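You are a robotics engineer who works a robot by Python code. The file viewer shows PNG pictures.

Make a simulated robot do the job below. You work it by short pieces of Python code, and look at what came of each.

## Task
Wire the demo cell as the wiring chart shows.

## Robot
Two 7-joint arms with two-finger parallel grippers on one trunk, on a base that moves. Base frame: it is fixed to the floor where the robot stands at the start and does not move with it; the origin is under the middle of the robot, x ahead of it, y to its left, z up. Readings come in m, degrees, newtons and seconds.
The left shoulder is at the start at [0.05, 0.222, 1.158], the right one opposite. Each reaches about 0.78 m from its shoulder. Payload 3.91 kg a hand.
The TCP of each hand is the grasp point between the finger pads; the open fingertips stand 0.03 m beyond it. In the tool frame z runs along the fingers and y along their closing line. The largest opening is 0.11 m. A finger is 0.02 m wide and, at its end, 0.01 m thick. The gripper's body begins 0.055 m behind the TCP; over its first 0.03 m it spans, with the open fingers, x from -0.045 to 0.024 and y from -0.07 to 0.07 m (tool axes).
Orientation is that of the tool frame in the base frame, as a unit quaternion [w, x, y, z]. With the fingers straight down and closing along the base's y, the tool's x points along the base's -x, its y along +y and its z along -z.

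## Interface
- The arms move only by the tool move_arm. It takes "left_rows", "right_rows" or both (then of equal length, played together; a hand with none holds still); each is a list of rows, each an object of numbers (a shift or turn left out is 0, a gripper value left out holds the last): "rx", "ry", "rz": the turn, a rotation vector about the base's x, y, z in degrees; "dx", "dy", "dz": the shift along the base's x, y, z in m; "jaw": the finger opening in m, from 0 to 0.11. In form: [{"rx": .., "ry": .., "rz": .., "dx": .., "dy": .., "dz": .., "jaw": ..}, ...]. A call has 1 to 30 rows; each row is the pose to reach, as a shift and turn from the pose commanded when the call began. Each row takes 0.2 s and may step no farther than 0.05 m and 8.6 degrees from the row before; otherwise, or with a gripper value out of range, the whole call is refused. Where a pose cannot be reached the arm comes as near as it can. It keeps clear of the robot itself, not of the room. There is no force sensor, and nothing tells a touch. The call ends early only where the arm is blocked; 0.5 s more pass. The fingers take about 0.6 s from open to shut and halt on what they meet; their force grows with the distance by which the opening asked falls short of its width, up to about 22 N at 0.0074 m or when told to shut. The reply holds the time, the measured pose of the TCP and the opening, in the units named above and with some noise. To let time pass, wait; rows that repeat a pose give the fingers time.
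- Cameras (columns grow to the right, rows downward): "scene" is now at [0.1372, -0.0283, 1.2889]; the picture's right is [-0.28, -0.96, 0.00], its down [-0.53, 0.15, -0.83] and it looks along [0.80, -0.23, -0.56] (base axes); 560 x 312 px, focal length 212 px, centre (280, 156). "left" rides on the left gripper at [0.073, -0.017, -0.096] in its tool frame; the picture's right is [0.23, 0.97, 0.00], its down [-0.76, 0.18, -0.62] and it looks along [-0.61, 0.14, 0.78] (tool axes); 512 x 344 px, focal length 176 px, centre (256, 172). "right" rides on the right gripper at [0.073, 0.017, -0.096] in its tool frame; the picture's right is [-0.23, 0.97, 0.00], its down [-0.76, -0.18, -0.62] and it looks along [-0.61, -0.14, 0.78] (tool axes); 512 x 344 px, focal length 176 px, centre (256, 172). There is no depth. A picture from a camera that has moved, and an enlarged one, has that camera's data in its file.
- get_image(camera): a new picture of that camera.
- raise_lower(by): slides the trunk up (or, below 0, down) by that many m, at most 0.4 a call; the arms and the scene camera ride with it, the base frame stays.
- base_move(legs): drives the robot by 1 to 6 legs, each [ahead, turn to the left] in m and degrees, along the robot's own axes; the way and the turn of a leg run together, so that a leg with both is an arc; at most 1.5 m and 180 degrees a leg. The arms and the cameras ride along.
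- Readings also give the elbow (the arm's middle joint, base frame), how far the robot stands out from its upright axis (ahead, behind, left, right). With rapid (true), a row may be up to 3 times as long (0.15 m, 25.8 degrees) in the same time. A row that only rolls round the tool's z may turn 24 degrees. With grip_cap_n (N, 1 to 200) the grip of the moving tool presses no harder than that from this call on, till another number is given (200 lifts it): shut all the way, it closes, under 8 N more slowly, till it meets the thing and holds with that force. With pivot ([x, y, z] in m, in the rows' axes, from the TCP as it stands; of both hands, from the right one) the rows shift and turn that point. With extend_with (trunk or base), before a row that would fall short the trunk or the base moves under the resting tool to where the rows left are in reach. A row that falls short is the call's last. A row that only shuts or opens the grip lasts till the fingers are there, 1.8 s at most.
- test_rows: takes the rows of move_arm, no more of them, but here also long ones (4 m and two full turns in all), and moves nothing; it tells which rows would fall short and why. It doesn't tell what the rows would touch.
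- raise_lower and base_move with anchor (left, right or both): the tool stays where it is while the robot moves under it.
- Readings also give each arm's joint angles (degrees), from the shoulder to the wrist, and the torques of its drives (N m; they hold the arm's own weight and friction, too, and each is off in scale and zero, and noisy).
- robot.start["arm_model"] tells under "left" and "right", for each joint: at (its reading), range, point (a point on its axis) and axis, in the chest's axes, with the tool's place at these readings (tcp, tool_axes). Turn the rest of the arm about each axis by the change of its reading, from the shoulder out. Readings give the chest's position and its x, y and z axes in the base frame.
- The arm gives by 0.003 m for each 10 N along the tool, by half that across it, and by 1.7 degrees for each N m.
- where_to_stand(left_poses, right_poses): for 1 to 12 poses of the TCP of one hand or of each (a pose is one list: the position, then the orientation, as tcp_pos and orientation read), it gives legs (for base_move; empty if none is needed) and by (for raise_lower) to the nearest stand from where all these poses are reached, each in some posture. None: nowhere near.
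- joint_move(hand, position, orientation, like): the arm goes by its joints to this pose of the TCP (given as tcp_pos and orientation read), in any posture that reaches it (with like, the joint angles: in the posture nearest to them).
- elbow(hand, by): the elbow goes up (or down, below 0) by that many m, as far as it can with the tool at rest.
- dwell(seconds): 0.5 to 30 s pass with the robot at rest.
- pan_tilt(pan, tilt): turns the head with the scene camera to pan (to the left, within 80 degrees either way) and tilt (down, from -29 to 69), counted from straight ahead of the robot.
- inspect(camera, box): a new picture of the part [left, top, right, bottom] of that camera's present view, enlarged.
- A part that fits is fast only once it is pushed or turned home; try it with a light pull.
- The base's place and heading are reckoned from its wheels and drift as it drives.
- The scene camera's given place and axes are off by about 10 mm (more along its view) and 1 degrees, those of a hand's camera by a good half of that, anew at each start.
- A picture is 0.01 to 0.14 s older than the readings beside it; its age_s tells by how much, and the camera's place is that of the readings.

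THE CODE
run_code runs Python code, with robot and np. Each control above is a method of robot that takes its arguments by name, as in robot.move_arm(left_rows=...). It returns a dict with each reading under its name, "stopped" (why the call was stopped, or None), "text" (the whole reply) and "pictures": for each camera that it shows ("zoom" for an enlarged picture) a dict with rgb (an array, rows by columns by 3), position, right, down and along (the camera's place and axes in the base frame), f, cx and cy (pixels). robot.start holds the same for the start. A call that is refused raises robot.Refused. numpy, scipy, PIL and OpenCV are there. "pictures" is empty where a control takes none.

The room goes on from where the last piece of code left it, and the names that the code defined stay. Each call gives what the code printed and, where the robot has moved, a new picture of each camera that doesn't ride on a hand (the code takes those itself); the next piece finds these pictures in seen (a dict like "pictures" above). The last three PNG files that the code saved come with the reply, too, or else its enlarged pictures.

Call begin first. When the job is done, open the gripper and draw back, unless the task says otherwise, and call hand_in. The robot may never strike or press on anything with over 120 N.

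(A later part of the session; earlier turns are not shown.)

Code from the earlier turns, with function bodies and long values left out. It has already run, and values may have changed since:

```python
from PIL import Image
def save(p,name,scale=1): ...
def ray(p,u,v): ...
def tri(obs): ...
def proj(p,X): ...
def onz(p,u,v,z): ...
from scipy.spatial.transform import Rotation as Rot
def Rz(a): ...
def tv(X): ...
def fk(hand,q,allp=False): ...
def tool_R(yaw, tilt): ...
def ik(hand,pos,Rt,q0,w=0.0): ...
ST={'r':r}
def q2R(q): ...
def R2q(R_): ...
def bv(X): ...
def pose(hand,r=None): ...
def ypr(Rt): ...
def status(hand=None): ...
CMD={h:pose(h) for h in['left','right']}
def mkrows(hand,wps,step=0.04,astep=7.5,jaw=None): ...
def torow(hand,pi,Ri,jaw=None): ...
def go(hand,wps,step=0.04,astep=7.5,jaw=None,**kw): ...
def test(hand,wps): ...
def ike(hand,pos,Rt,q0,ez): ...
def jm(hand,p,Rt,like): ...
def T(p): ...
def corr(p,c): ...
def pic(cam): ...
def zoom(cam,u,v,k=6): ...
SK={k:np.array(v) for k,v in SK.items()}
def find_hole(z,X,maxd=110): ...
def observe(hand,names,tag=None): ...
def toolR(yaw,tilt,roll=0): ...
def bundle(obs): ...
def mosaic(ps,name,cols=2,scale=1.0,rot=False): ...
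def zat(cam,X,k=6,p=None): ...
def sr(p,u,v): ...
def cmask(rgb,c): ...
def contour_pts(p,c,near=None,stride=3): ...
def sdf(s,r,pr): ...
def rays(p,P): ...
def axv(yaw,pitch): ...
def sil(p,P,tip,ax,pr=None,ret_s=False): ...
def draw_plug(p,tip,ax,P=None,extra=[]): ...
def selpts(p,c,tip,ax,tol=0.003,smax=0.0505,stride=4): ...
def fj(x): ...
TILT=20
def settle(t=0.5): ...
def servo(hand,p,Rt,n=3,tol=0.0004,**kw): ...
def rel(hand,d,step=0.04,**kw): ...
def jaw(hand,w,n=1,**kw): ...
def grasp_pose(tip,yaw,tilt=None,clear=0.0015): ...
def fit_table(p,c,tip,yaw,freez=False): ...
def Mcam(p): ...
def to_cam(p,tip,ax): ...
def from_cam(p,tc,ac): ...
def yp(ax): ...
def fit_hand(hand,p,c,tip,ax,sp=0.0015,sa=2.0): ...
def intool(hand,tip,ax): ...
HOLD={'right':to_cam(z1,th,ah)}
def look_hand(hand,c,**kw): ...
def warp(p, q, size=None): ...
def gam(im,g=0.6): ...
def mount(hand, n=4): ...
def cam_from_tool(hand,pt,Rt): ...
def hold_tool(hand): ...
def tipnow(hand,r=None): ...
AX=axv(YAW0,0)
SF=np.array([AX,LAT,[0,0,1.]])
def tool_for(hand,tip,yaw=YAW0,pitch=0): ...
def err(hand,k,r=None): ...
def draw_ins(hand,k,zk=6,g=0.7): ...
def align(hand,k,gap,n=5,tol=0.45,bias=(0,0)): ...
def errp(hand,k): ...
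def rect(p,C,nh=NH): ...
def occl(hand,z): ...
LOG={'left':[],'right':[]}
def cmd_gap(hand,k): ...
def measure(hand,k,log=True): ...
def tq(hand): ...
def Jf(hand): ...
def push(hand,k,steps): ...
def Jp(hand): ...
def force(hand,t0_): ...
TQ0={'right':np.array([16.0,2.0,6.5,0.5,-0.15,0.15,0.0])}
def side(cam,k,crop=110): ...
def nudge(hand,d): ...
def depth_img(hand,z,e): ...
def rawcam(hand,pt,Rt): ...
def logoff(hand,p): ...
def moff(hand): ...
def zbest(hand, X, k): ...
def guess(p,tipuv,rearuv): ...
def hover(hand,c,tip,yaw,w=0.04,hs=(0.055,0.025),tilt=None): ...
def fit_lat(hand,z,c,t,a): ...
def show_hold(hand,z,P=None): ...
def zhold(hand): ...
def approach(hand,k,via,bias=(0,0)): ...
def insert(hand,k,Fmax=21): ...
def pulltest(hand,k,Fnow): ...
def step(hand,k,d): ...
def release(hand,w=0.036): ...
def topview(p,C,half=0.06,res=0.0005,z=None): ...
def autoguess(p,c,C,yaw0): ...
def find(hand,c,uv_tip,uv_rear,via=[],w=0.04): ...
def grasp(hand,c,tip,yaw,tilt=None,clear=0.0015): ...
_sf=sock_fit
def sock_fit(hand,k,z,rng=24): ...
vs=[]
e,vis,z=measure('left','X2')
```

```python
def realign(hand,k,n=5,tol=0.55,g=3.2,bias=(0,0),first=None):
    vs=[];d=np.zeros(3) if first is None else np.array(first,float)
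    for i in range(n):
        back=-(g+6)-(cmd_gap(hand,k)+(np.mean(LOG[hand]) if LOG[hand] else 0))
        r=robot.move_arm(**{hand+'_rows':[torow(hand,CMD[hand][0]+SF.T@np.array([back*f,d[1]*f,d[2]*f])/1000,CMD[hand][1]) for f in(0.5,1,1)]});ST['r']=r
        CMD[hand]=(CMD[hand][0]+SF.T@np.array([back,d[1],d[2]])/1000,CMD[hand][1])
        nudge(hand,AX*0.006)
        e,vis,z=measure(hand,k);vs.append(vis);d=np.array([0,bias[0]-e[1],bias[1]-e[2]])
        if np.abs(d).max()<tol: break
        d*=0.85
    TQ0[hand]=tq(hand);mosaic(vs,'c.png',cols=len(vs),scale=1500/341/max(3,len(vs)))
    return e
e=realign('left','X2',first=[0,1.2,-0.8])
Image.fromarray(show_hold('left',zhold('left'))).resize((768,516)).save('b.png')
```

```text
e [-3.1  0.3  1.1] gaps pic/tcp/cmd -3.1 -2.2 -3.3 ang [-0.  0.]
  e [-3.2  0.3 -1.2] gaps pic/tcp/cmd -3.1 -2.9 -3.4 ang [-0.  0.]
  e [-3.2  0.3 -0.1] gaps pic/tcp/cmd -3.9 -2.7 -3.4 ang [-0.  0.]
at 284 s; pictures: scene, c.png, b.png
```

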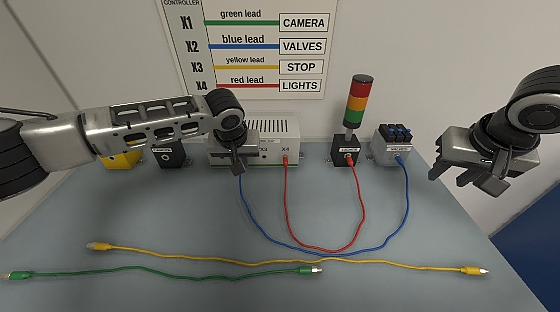

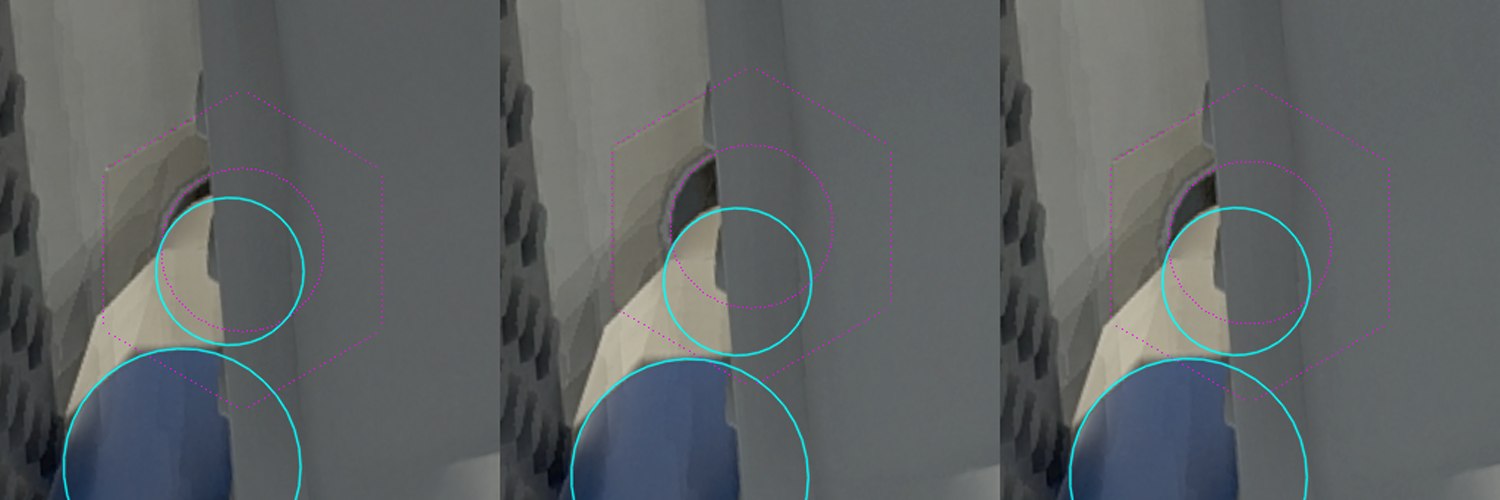

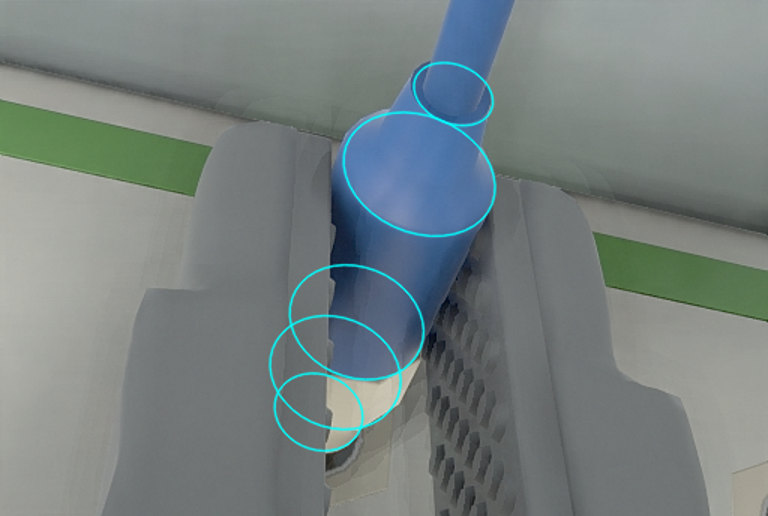

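```python
h=insert('left','X2')
if h[-1][0]>7.5: print(pulltest('left','X2',h[-1][1]))
```

```text
cmd -0.4 e [ 1.4 -0.2  0.6] ang [-0.  0.] F [0. 0. 0.]
  cmd 2.6 e [ 2.6  0.3 -0.4] ang [-0.1 -0.1] F [1. 1. 2.]
  cmd 5.6 e [ 5.1  0.1 -0.6] ang [-0.1 -0.3] F [ 5. -1.  0.]
  cmd 8.6 e [ 6.7  0.7 -0.4] ang [ 0.1 -0.6] F [ 8. -1.  1.]
  cmd 11.6 e [ 6.6  0.  -0.7] ang [ 0.2 -0.7] F [12. -3. -1.]
  cmd 14.6 e [11.  -0.  -0.8] ang [ 0.1 -0.8] F [11. -2.  0.]
  cmd 17.6 e [11.5  0.7  0. ] ang [ 0.  -0.8] F [15. -2. -1.]
  cmd 19.6 e [11.4  0.2 -0.5] ang [ 0. -1.] F [19. -3. -2.]
  cmd 21.6 e [11.4  0.4 -0.1] ang [ 0.1 -1.4] F [24. -3. -1.]
  cmd 11.5 e [12.4  0.6 -0.2] ang [ 0.1 -0.2] F [ 4. -1.  2.]
  cmd 9.5 e [11.4  0.   0.5] ang [0.1 0.2] F [-4.  0.  3.]
  cmd 11.6 e [11.9  0.4 -0.4] ang [ 0.2 -0.1] F [ 1. -3.  2.]
(np.float64(11.420185107947194), array([-3.8366,  0.0423,  2.8724]))
at 298 s; pictures: scene, a.png, b.png
```

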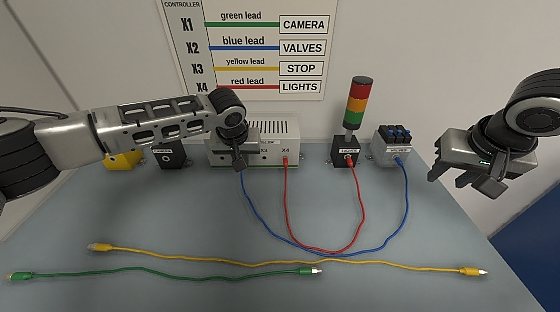

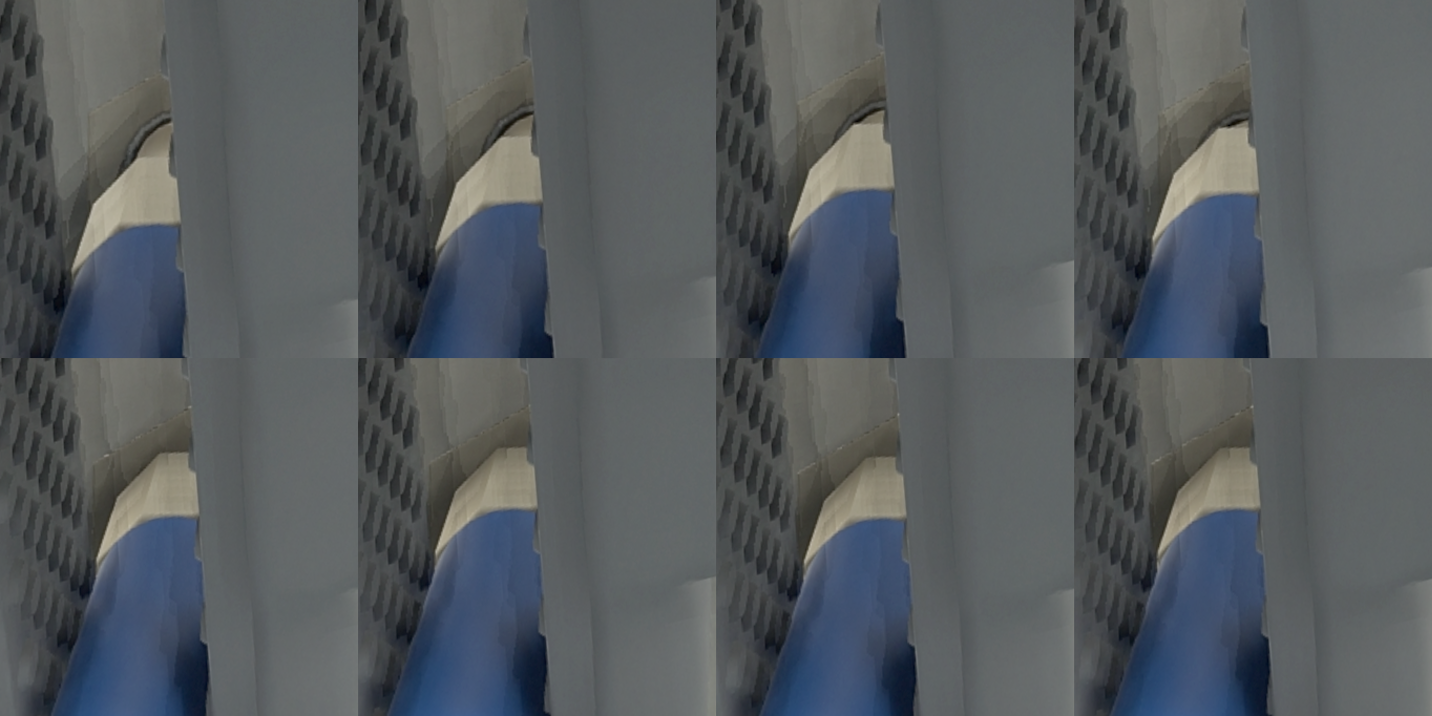

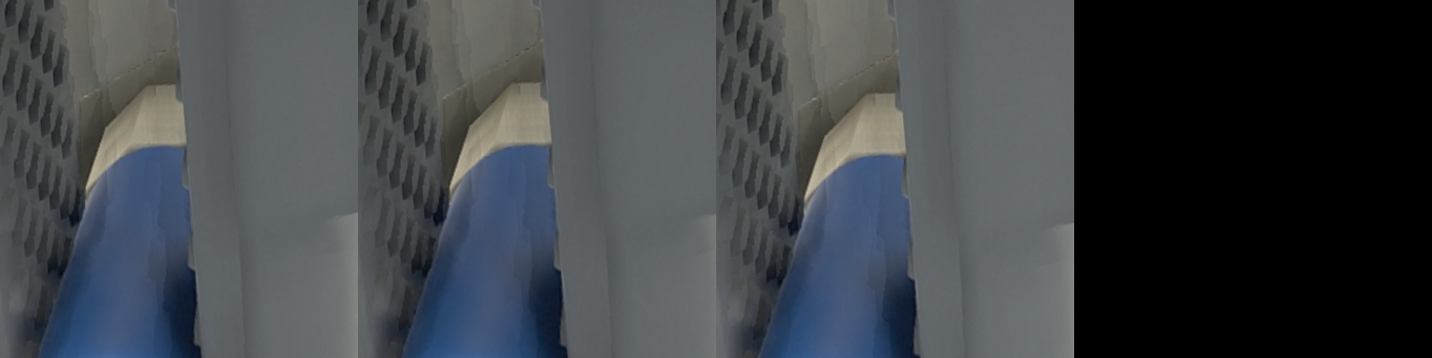

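```python
release('left')
go('left',[([0.76,-0.06,0.97],tool_R(-35,TILT))],jaw=0.08);settle()
Image.fromarray(side('left','X2',150)).resize((750,525)).save('b.png')
go('left',[([0.68,0.0,0.99],tool_R(30,TILT))],jaw=0.04)
tipL,yawL,imL=find('left','y',(87,245),(111,248))
tipL,yawL,imsL=hover('left','y',tipL,yawL,w=0.036)
tipR,yawR,imR=find('right','y',(489,272),(461,270))
tipR,yawR,imsR=hover('right','y',tipR,yawR,w=0.04)
mosaic([imL]+imsL+[imR]+imsR,'a.png',cols=3)
```

```text
scene guess [0.614  0.1649 0.8565] 83
auto [0.6112 0.1547 0.8565] 86
fit [0.6113 0.1546 0.8565] 86.2 0.21
fit [0.6106 0.1536 0.8565] 86.2 0.16 58 off [-0.8 -0.3 -1.3]
fit [0.6109 0.1545 0.8565] 86.1 0.16 58 off [ 0.2 -0.2 -0.8]
left [0.61   0.1154 0.9091] [85.9 20.   0. ] gap 0.0357 q [78.0, 72.3, -93.7, 121.4, 65.1, -93.8, 137.3] elb [0.411 0.253 1.145]
chest [ 0.2522 -0.2441  1.1706] t 310.3 stopped None
scene guess [ 0.556  -0.6484  0.8565] -94
auto [ 0.5566 -0.6424  0.8565] -95
fit [ 0.5565 -0.6425  0.8565] -94.8 0.18
fit [ 0.5565 -0.6423  0.8565] -94.7 0.12 63 off [0.8 1.1 1.1]
fit [ 0.5565 -0.642   0.8565] -94.7 0.17 64 off [0.5 1.5 0.7]
right [ 0.5599 -0.6036  0.9065] [-94.8  20.    0.1] gap 0.0395 q [73.6, 77.6, -91.9, 129.6, 65.1, -95.6, 148.7] elb [ 0.38  -0.754  1.149]
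chest [ 0.2522 -0.2443  1.1719] t 316.2 stopped None
at 316 s; pictures: scene, b.png, a.png
```

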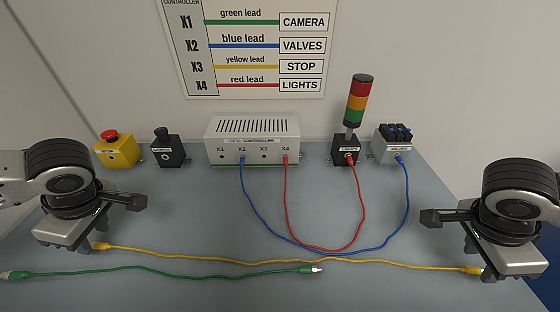

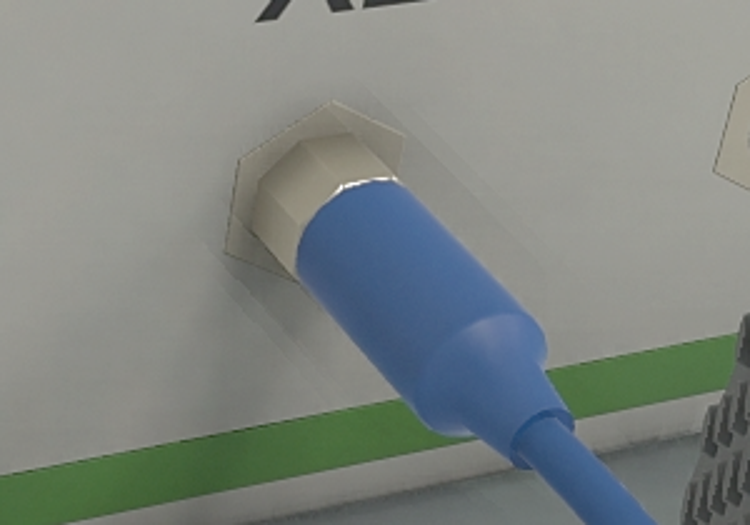

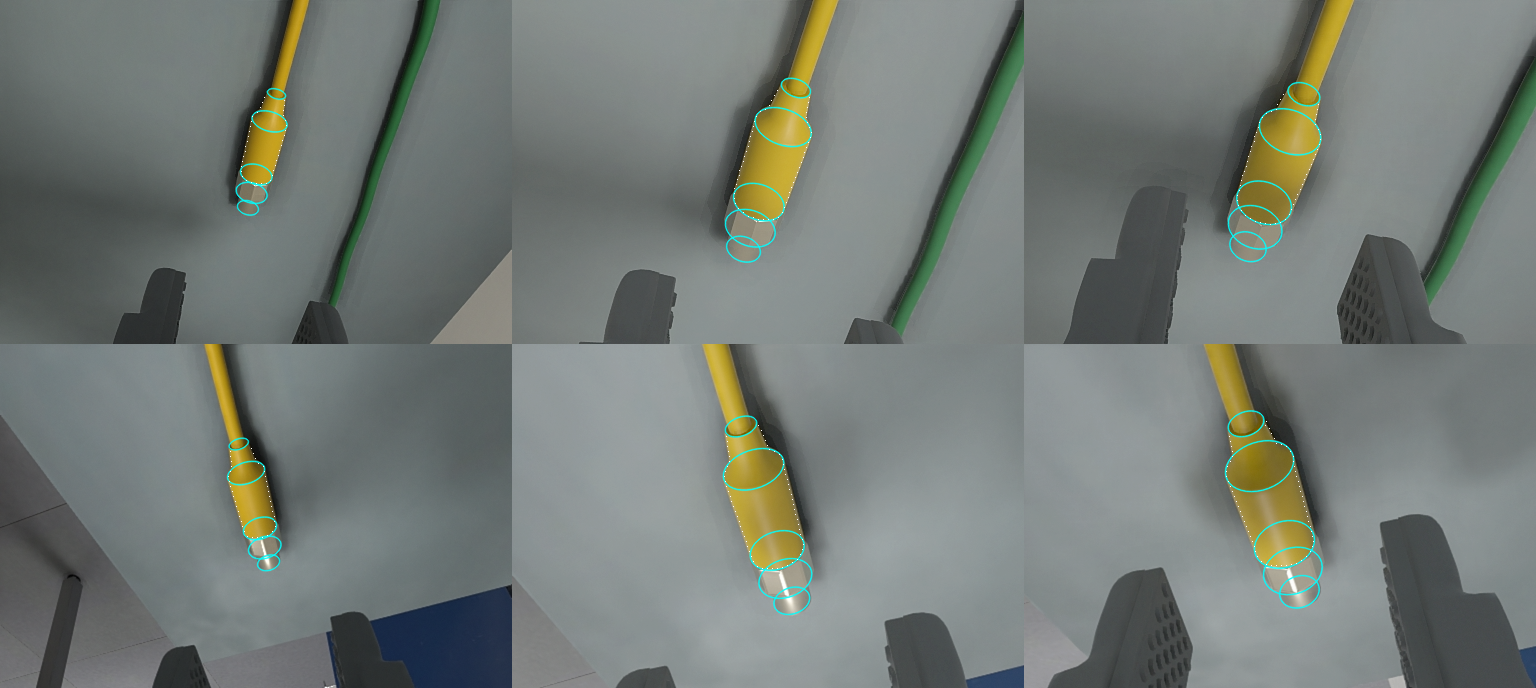

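```python
def grip(hand,c,tip,yaw,tilt=None,clear=0.0015):
    gp,Rg=grasp_pose(tip,yaw,tilt,clear)
    go(hand,[(gp+[0,0,0.007]-moff(hand),Rg)],step=0.01);settle();logoff(hand,pic(hand))
    go(hand,[(gp-moff(hand),Rg)],step=0.004);settle()
    z0=zbest(hand,tip-0.028*axv(yaw,0),5);tip,yaw,e,P=fit_table(z0,c,tip,yaw);tf=fit_table(z0,c,tip,yaw,True)[0];print('fit',tip,round(yaw,1),round(e,2),'free z',tf)
    if np.linalg.norm(tf-tip)<0.004: tip=tip+0.6*(tf-tip)
    HOLD[hand]=to_cam(z0,tip,axv(yaw,0));im0=show_hold(hand,z0,P);t,a=hold_tool(hand);print('tool',(t*1000).round(1),a)
    print('gap',jaw(hand,0.0));settle()
    t[1]=0;a[1]=0;a/=np.linalg.norm(a);HOLD[hand]=to_cam(cam_from_tool(hand,np.zeros(3),np.eye(3)),t,a)
    return im0
def check(hand,c):
    z=zhold(hand);t,a=from_cam(z,*HOLD[hand]);t2,x,P=fit_lat(hand,z,c,t,a);print('lat/up shift',x.round(2),len(P))
    HOLD[hand]=to_cam(z,t2,a);return [show_hold(hand,z,P),gam(z['rgb'],0.6)]
def go2(tl,tr,step=0.02,astep=5):
    n=1
    for h,(p,R_) in(('left',tl),('right',tr)):
        n=max(n,int(np.ceil(np.linalg.norm(np.array(p)-CMD[h][0])/step)),int(np.ceil(np.degrees(Rot.from_matrix(R_@CMD[h][1].T).magnitude())/astep)))
    assert n<=30;rows={}
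    for h,(p,R_) in(('left',tl),('right',tr)):
        p0,R0=CMD[h];rv=Rot.from_matrix(R_@R0.T).as_rotvec()
        rows[h+'_rows']=[torow(h,p0+(np.array(p)-p0)*i/n,Rot.from_rotvec(rv*i/n).as_matrix()@R0) for i in range(1,n+1)]
    tt=robot.test_rows(**rows)['text']
    if 'every row is in reach' not in tt: print(tt);return None
    r=robot.move_arm(**rows);ST['r']=r
    if r['stopped']:
        print('STOPPED',r['stopped'])
        for h in CMD: CMD[h]=pose(h)
    else: CMD['left']=(np.array(tl[0],float),tl[1]);CMD['right']=(np.array(tr[0],float),tr[1])
    return r
i0=grip('left','y',tipL,yawL);i1=grip('right','y',tipR,yawR)
go2((CMD['left'][0]+[0,0,0.01],CMD['left'][1]),(CMD['right'][0]+[0,0.002,0.01],CMD['right'][1]),step=0.005)
go2((CMD['left'][0]+[0,-0.005,0.035],CMD['left'][1]),(CMD['right'][0]+[0,0.02,0.035],CMD['right'][1]),step=0.015);settle()
mosaic([i0]+check('left','y')+[i1]+check('right','y'),'a.png',cols=3);status()
```

```text
fit [0.6111 0.1555 0.8565] 86.1 0.17 free z [0.6112 0.1552 0.8567]
tool [-27.9  -0.2  38.4] [-0.9391  0.0045  0.3435]
gap 0.0132
fit [ 0.5568 -0.6423  0.8565] -94.7 0.17 free z [ 0.5566 -0.6436  0.8556]
tool [-27.9   0.2  38.8] [-0.9391 -0.0023  0.3435]
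gap 0.0132
lat/up shift [0.71 0.41] 125
lat/up shift [-0.32  0.2 ] 143
left [0.608  0.1106 0.9299] [85.9 20.1 -0.1] gap 0.0132 q [78.3, 72.4, -91.3, 122.8, 66.7, -96.4, 137.6] elb [0.409 0.254 1.155]
right [ 0.5604 -0.5817  0.928 ] [-94.8  20.    0.1] gap 0.0132 q [75.6, 74.4, -90.4, 131.5, 68.3, -99.7, 152.5] elb [ 0.398 -0.747  1.152]
chest [ 0.2514 -0.2448  1.1744] t 325.8 stopped None
at 326 s; pictures: scene, a.png
```

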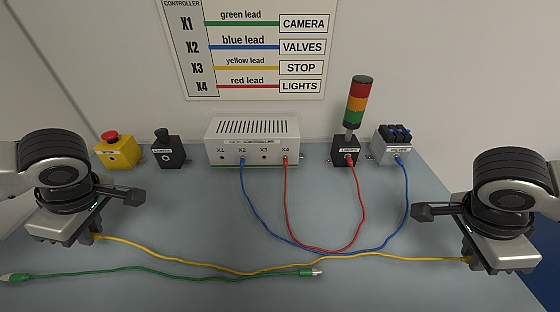

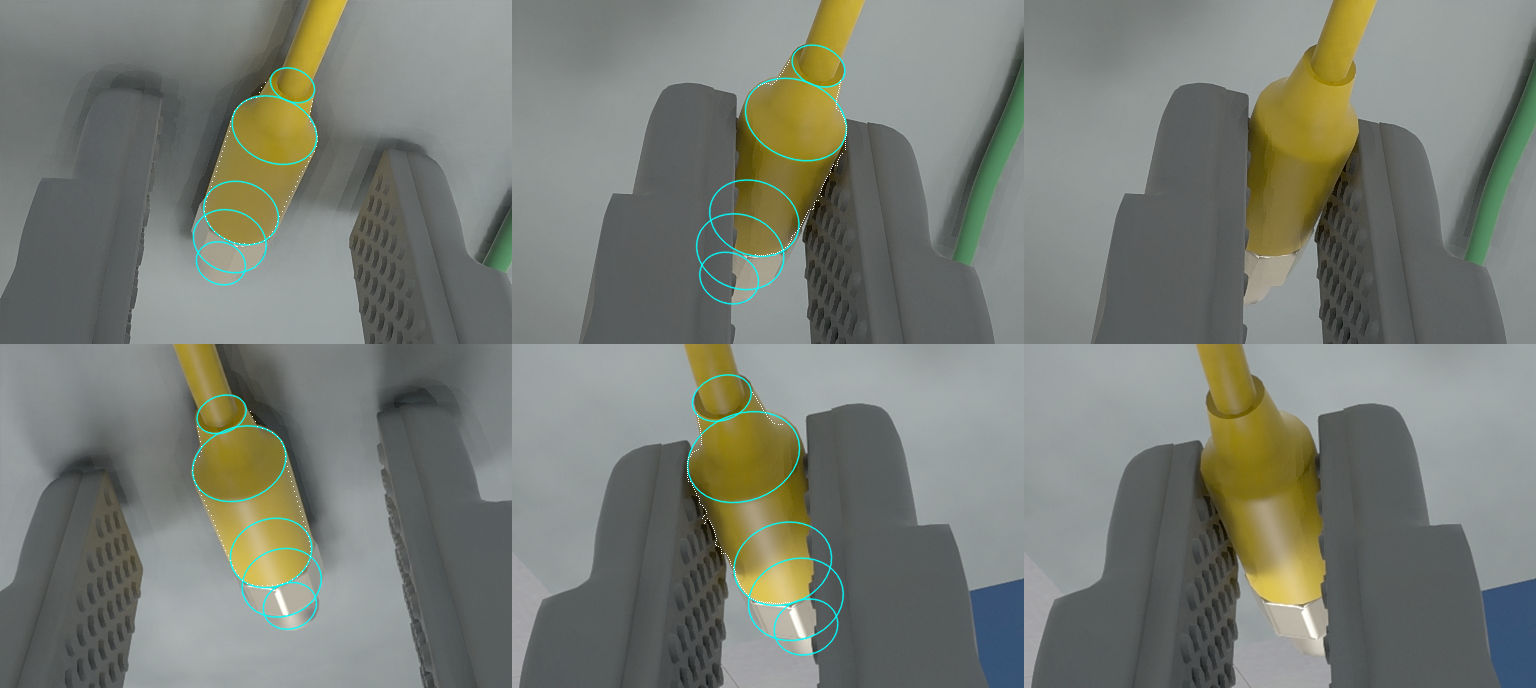

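```python
r=go2(([0.63,0.10,1.03],tool_R(60,TILT)),([0.60,-0.575,1.03],tool_R(-65,TILT)));settle();status()
save(pic('scene'),'a.png',2)
```

```text
left [0.6291 0.0984 1.031 ] [60.3 19.8 -0.1] gap 0.0132 q [88.9, 73.4, -81.5, 125.5, 75.2, -103.5, 109.5] elb [0.408 0.26  1.177]
right [ 0.5999 -0.5754  1.0283] [-65.3  19.8   0.2] gap 0.0132 q [87.3, 74.1, -79.5, 131.8, 77.4, -106.6, 119.5] elb [ 0.403 -0.748  1.175]
chest [ 0.2514 -0.2448  1.1744] t 328.0 stopped None
at 328 s; pictures: scene, a.png
```

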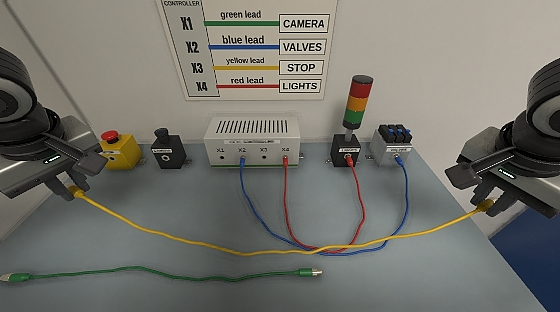

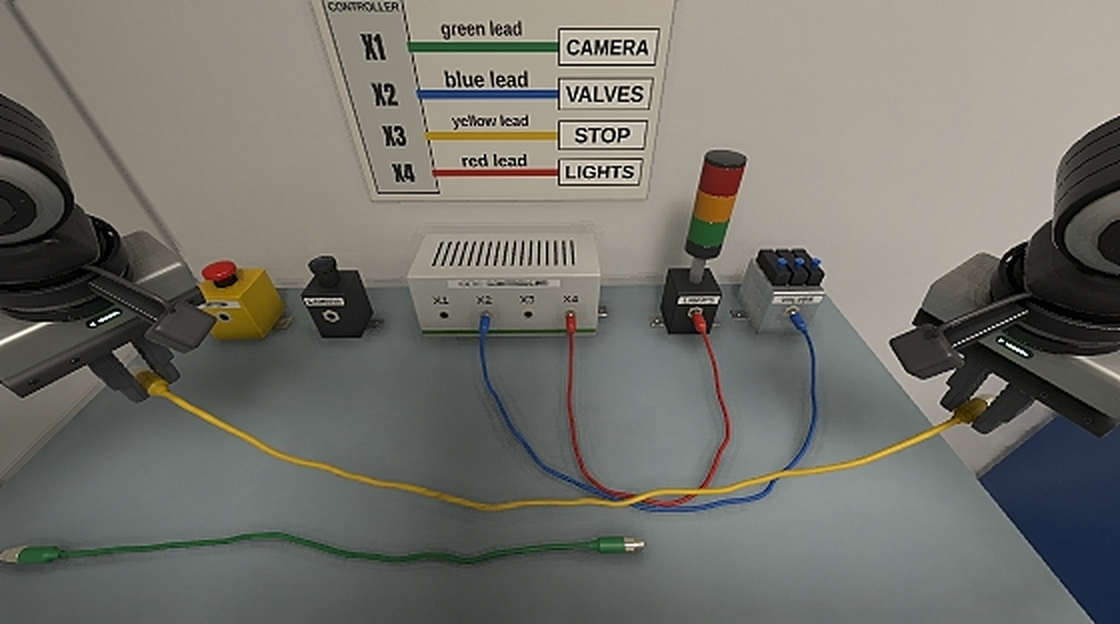

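```python
r=go2(([0.70,0.20,1.04],tool_R(25,TILT)),([0.70,-0.32,1.04],tool_R(-35,TILT)))
r=go2(([0.745,0.222,1.0],tool_R(5,TILT)),([0.745,-0.21,1.0],tool_R(-8,TILT)))
r=go2(tool_for('left',SK['STOP']-0.045*AX+[0,0,0.012]),tool_for('right',SK['X3']-0.045*AX+[0,0,0.012]));settle();status()
def approach2(hand,k,via=[]):
    p1,R1=tool_for(hand,SK[k]-0.04*AX+[0,0,0.005]);p2,R2=tool_for(hand,SK[k]-0.009*AX)
    go(hand,list(via)+[(p1,R1)],step=0.02,astep=5);go(hand,[(p2,R2)],step=0.012);settle()
    Image.fromarray(show_hold(hand,zhold(hand))).resize((768,516)).save('b.png')
    LOG[hand]=[];e,vis,z=measure(hand,k)
    return realign(hand,k,first=[0,-e[1]*0.7,-e[2]*0.7])
e=approach2('right','X3');status('right')
```

```text
left [0.7616 0.2237 0.9341] [ 0.8 19.9  0.1] gap 0.0132 q [76.2, 71.7, -83.6, 81.9, 82.4, -63.2, 12.4] elb [0.412 0.254 1.149]
right [ 0.7681 -0.2021  0.9333] [ 0.7 20.4 -0.1] gap 0.0132 q [86.2, 4.5, -97.3, 77.3, 68.0, -76.2, 76.2] elb [ 0.6   -0.471  1.152]
chest [ 0.2524 -0.2436  1.1755] t 335.1 stopped None
  e [-9.6  1.5  1. ] gaps pic/tcp/cmd -9.4 -9.8 -9.0 ang [-0.   0.3]
  e [-2.4  0.1  0.3] gaps pic/tcp/cmd -1.2 -2.1 -2.6 ang [-0.   0.3]
right [ 0.8103 -0.2039  0.9202] [ 0.7 20.4 -0.1] gap 0.0132 q [83.9, 0.4, -96.4, 63.2, 68.6, -72.7, 66.8] elb [ 0.596 -0.449  1.143]
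chest [ 0.2524 -0.2436  1.1755] t 339.2 stopped None
at 339 s; pictures: scene, b.png, c.png
```

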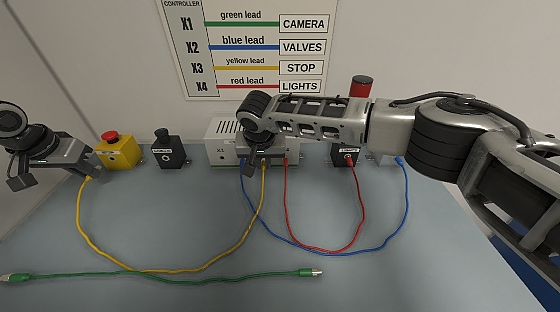

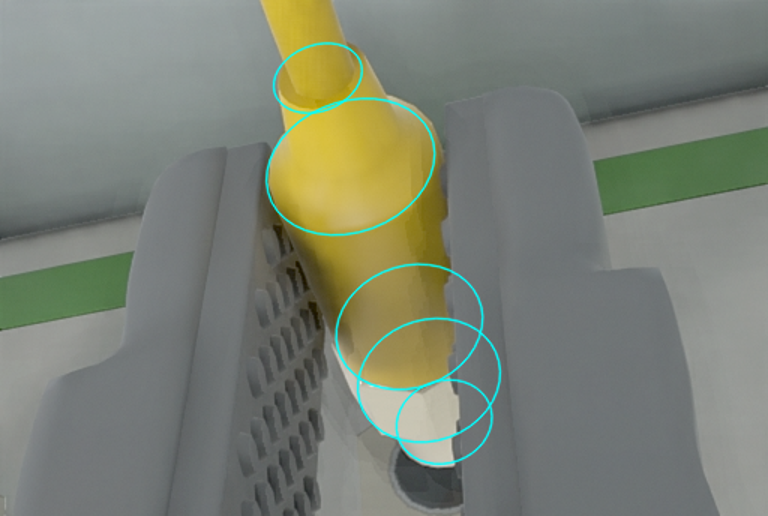

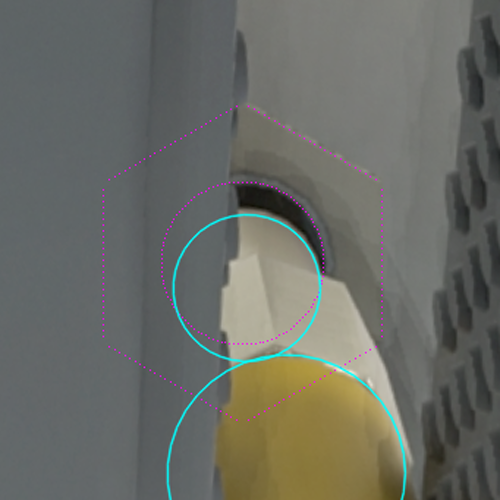

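```python
h=insert('right','X3')
if h[-1][0]>7.5: print(pulltest('right','X3',h[-1][1]))
```

```text
cmd 0.4 e [-0.3 -0.4 -1.7] ang [-0.   0.3] F [-0.  0.  0.]
  cmd 3.4 e [ 2.1  0.4 -1.8] ang [-0.1 -0.3] F [3. 1. 1.]
  cmd 6.4 e [ 3.9  0.  -1.8] ang [-0.1 -0.4] F [6. 2. 1.]
  cmd 9.4 e [ 4.6 -0.6 -1.5] ang [-0.1 -0.7] F [11.  3.  1.]
  cmd 12.4 e [ 9.2  0.2 -1.2] ang [-0.  -0.6] F [11.  3. -1.]
  cmd 15.4 e [10.4  0.  -1.1] ang [-0.  -0.6] F [14.  4. -1.]
  cmd 17.4 e [10.1 -0.6 -1.4] ang [-0.3 -0.9] F [17.  4.  0.]
  cmd 19.4 e [ 9.8  0.2 -2.1] ang [-0.  -1.2] F [21.  6. -1.]
  cmd 10.5 e [10.  -0.8 -1.7] ang [ 0.3 -0.2] F [ 3. -2.  2.]
  cmd 8.5 e [ 9.7 -0.5 -1. ] ang [0.1 0.1] F [-2. -3.  3.]
  cmd 6.5 e [ 9.5  0.3 -1.6] ang [0.3 0.5] F [-8. -3.  4.]
  cmd 10.1 e [ 9.1  0.5 -1.3] ang [0. 0.] F [ 1. -0.  2.]
(np.float64(9.46114954796852), array([-7.6181, -3.109 ,  3.7569]))
at 353 s; pictures: scene, a.png, b.png
```

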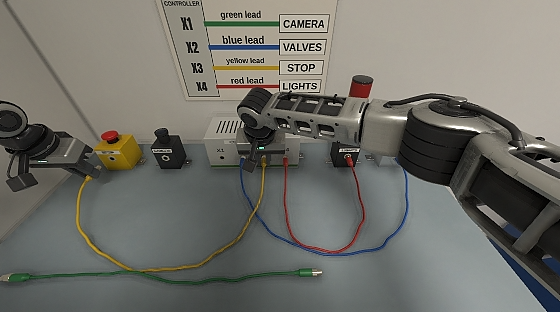

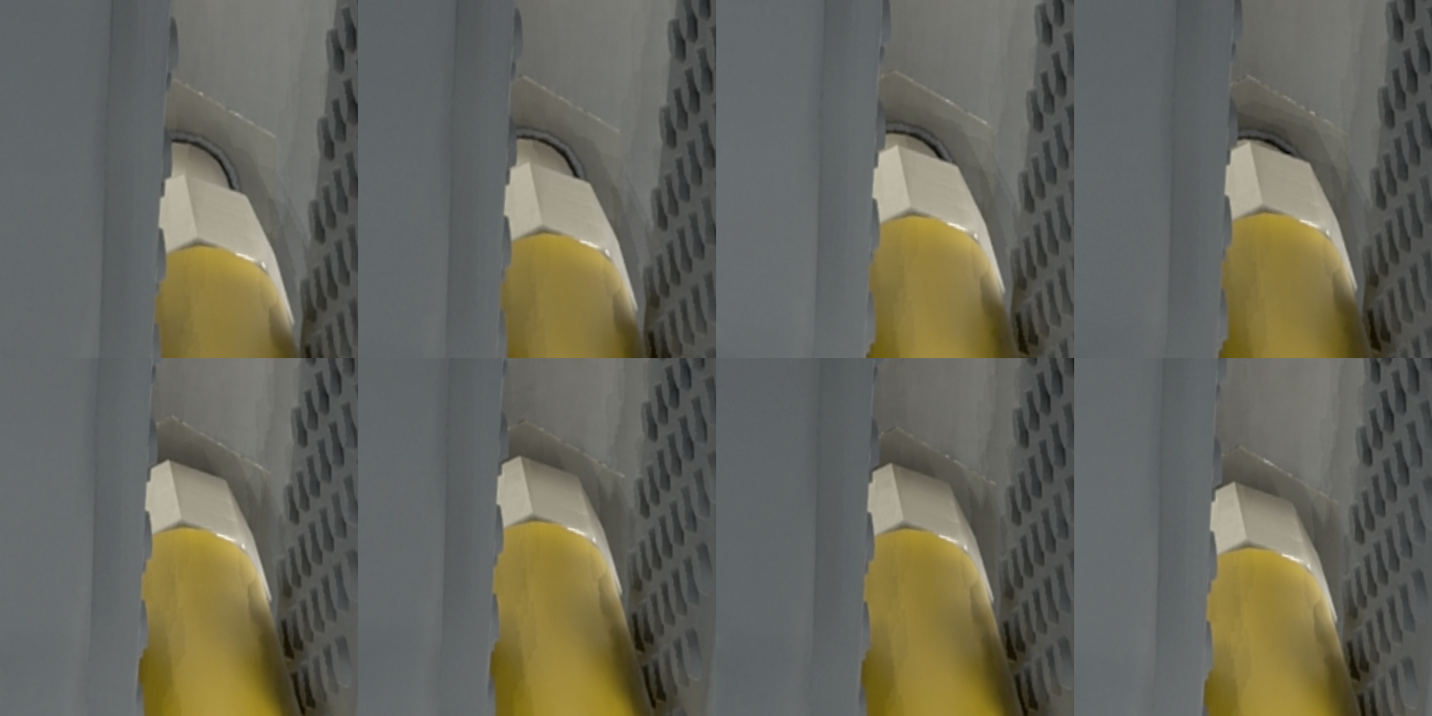

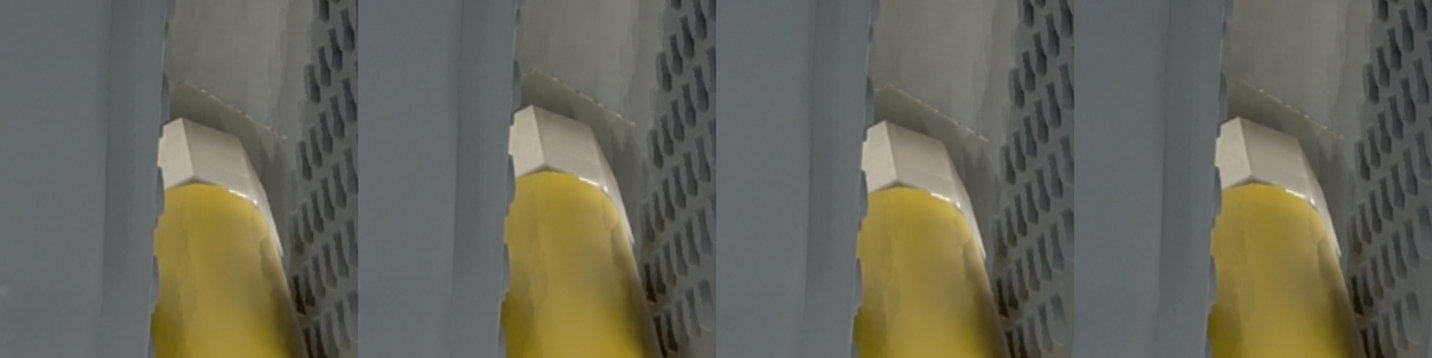

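```python
release('right',0.034)
go('right',[([0.76,-0.29,0.98],tool_R(35,TILT))],jaw=0.08);settle()
Image.fromarray(side('right','X3',150)).resize((750,525)).save('a.png')
go('right',[([0.68,-0.50,1.0],tool_R(-20,TILT))],jaw=0.04)
e=approach2('left','STOP');status('left')
```

```text
pose err [ 0.0031 -0.0006  0.0008] time: 359.1
left_tcp_pos: [0.7931, 0.0427, 0.9339]
left_orientation: [0.172, 0.106, 0.979, -0.018]
left_finger_gap: 0.0132
left_joint angles: [76.4, 71.5, -85.0, 81.5, 82.6, -62.0, 12.4]
left_joint torques: [9.81, 3.32, 5.44, 1.15, 0.02, 0.19, -0.03]
left_elbow: [0.4637, 0.1485, 1.1559]
right_tcp_po
  e [-8.4 -2.4 -1. ] gaps pic/tcp/cmd -7.7 -9.2 -9.0 ang [ 0.2 -0.2]
  e [-3.1 -0.6  0.6] gaps pic/tcp/cmd -2.6 -3.3 -3.8 ang [ 0.2 -0.2]
  e [-3.   0.1 -1.1] gaps pic/tcp/cmd -3.5 -1.7 -3.9 ang [ 0.2 -0.2]
  e [-3.4  0.3  0. ] gaps pic/tcp/cmd -4.0 -3.8 -4.1 ang [ 0.2 -0.2]
left [0.8037 0.2263 0.9219] [ 1.  19.9  0.1] gap 0.0132 q [75.3, 62.4, -83.4, 67.8, 83.6, -61.8, 7.1] elb [0.45  0.23  1.145]
chest [ 0.2517 -0.244   1.1823] t 368.2 stopped None
at 368 s; pictures: scene, a.png, b.png, c.png
```

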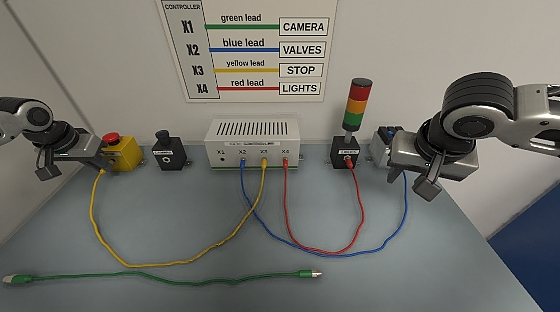

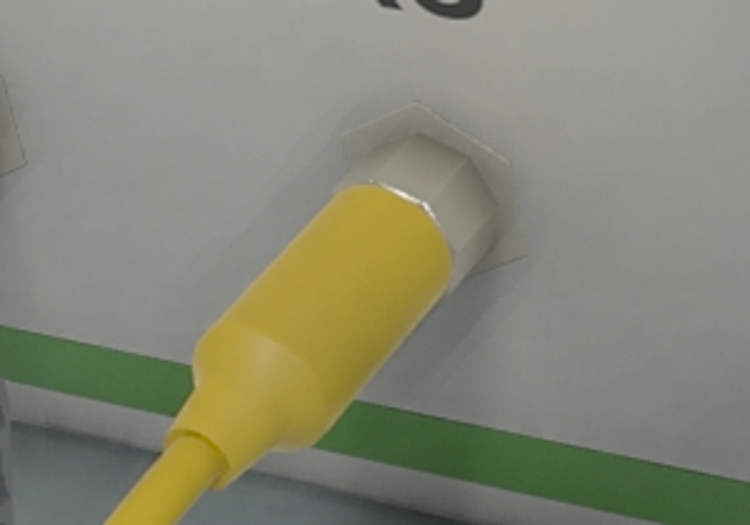

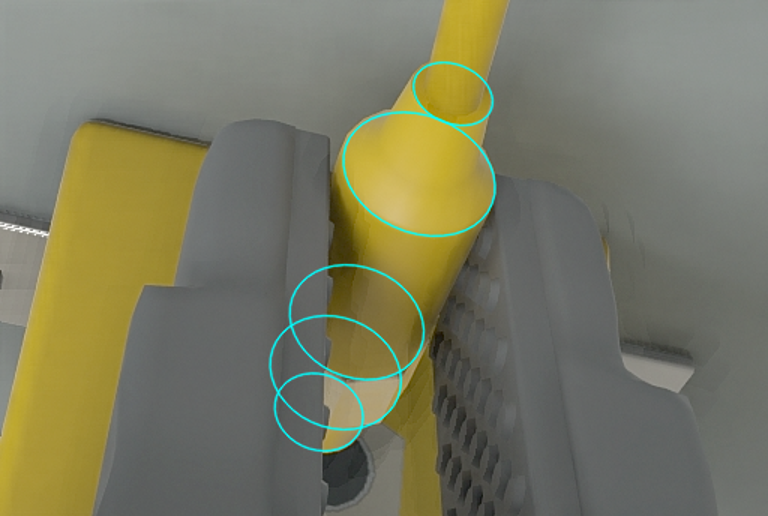

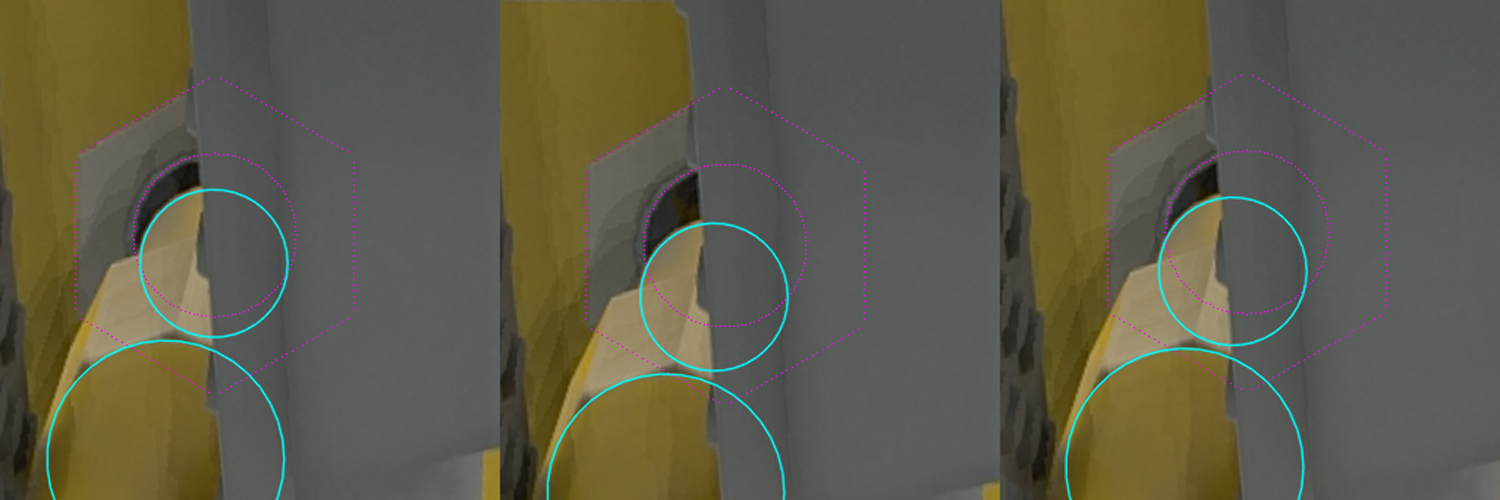

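```python
h=insert('left','STOP')
if h[-1][0]>7.5: print(pulltest('left','STOP',h[-1][1]))
save(zat('scene',SK['STOP']+[0,0,0.03],5),'c.png',1.5)
```

```text
cmd -1.1 e [0.4 1.5 1.5] ang [ 0.2 -0.2] F [ 0. -0. -0.]
  cmd 1.9 e [1.4 1.5 1.7] ang [ 0.2 -0.2] F [ 0. -0. -1.]
  cmd 4.9 e [3.5 1.3 0.7] ang [ 0.3 -0.5] F [3. 0. 1.]
  cmd 7.9 e [5.9 2.4 0. ] ang [ 0.1 -0.5] F [ 7.  1. -1.]
  cmd 10.9 e [6.7 0.7 1.1] ang [-0.  -0.5] F [11.  2. -2.]
  cmd 13.9 e [8.1 0.9 1.1] ang [ 0.  -0.9] F [15.  2. -3.]
  cmd 15.9 e [11.5  1.6  0.7] ang [ 0.3 -0.6] F [11.  0. -1.]
  cmd 18.9 e [11.5  1.3  1. ] ang [ 0.  -1.1] F [16.  1. -1.]
  cmd 20.9 e [11.8  1.1  0. ] ang [ 0.1 -1.3] F [21.  2. -2.]
  cmd 12.1 e [11.5  2.1  0.1] ang [ 0.1 -0.1] F [ 4.  0. -1.]
  cmd 10.1 e [11.9  1.3 -0.1] ang [0.1 0.1] F [-2. -1.  2.]
  cmd 8.1 e [11.7  1.1  0. ] ang [0.3 0.3] F [-7. -2.  3.]
  cmd 11.4 e [11.7  1.6 -0.2] ang [-0.  -0.3] F [1. 0. 4.]
(np.float64(11.687816860851793), array([-6.9497, -1.9918,  2.7129]))
at 383 s; pictures: scene, a.png, b.png, c.png
```

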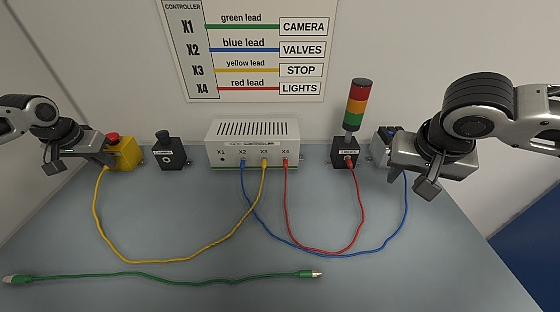

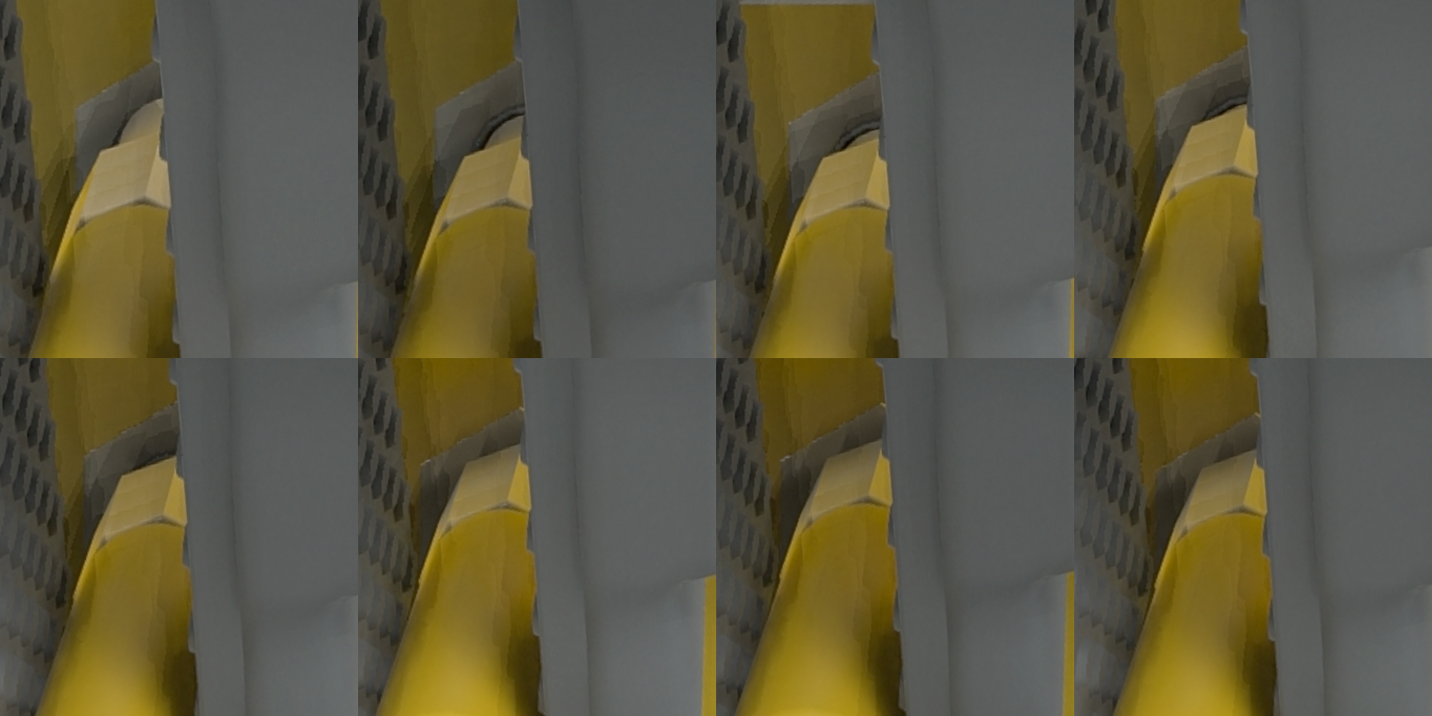

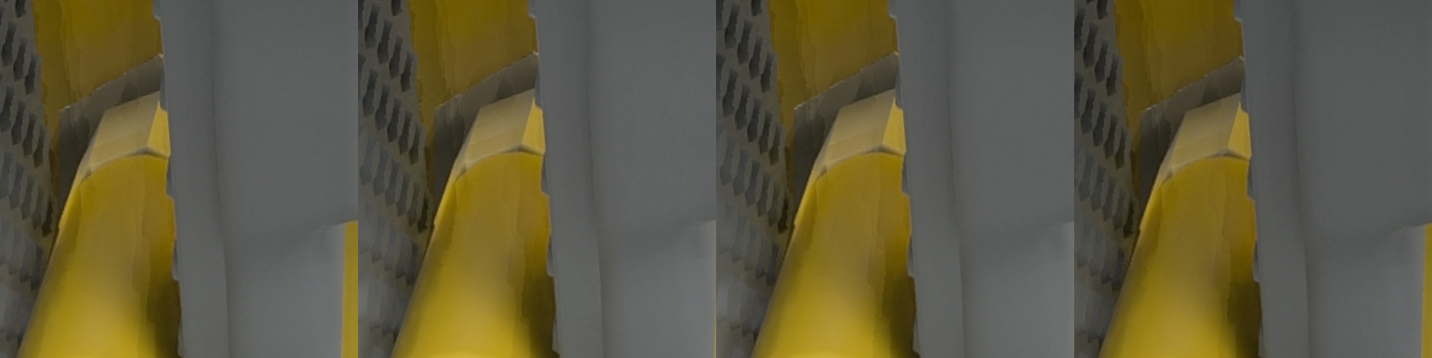

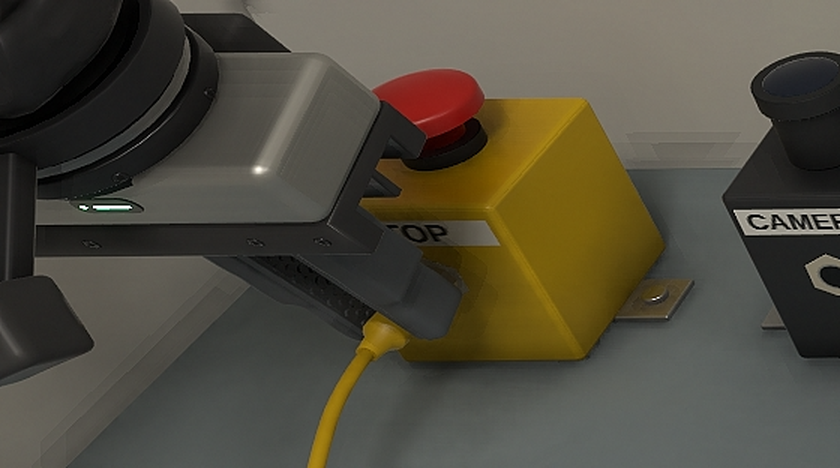

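```python
release('left')
go('left',[([0.75,0.13,0.98],tool_R(40,TILT))],jaw=0.08);settle()
Image.fromarray(side('left','STOP',150)).resize((750,525)).save('a.png')
go('left',[([0.66,0.10,0.99],tool_R(85,TILT))]);settle();status('left')
pw=pic('left');save(pw,'b.png',2);print(ST['r']['stands out'],tv(list(ST['r']['robot x, y, heading'][:2])+[0]))
S=pic('scene');save(S,'c.png',2)
```

```text
left [0.6615 0.1    0.9905] [84.9 19.8  0.1] gap 0.0803 q [84.5, 64.5, -84.9, 112.9, 73.2, -104.7, 131.4] elb [0.449 0.237 1.166]
chest [ 0.2523 -0.2437  1.1773] t 391.5 stopped None
[0.463, 0.293, 0.546, 0.534] [ 0.2512 -0.2395  0.    ]
at 392 s; pictures: scene, a.png, b.png, c.png
```

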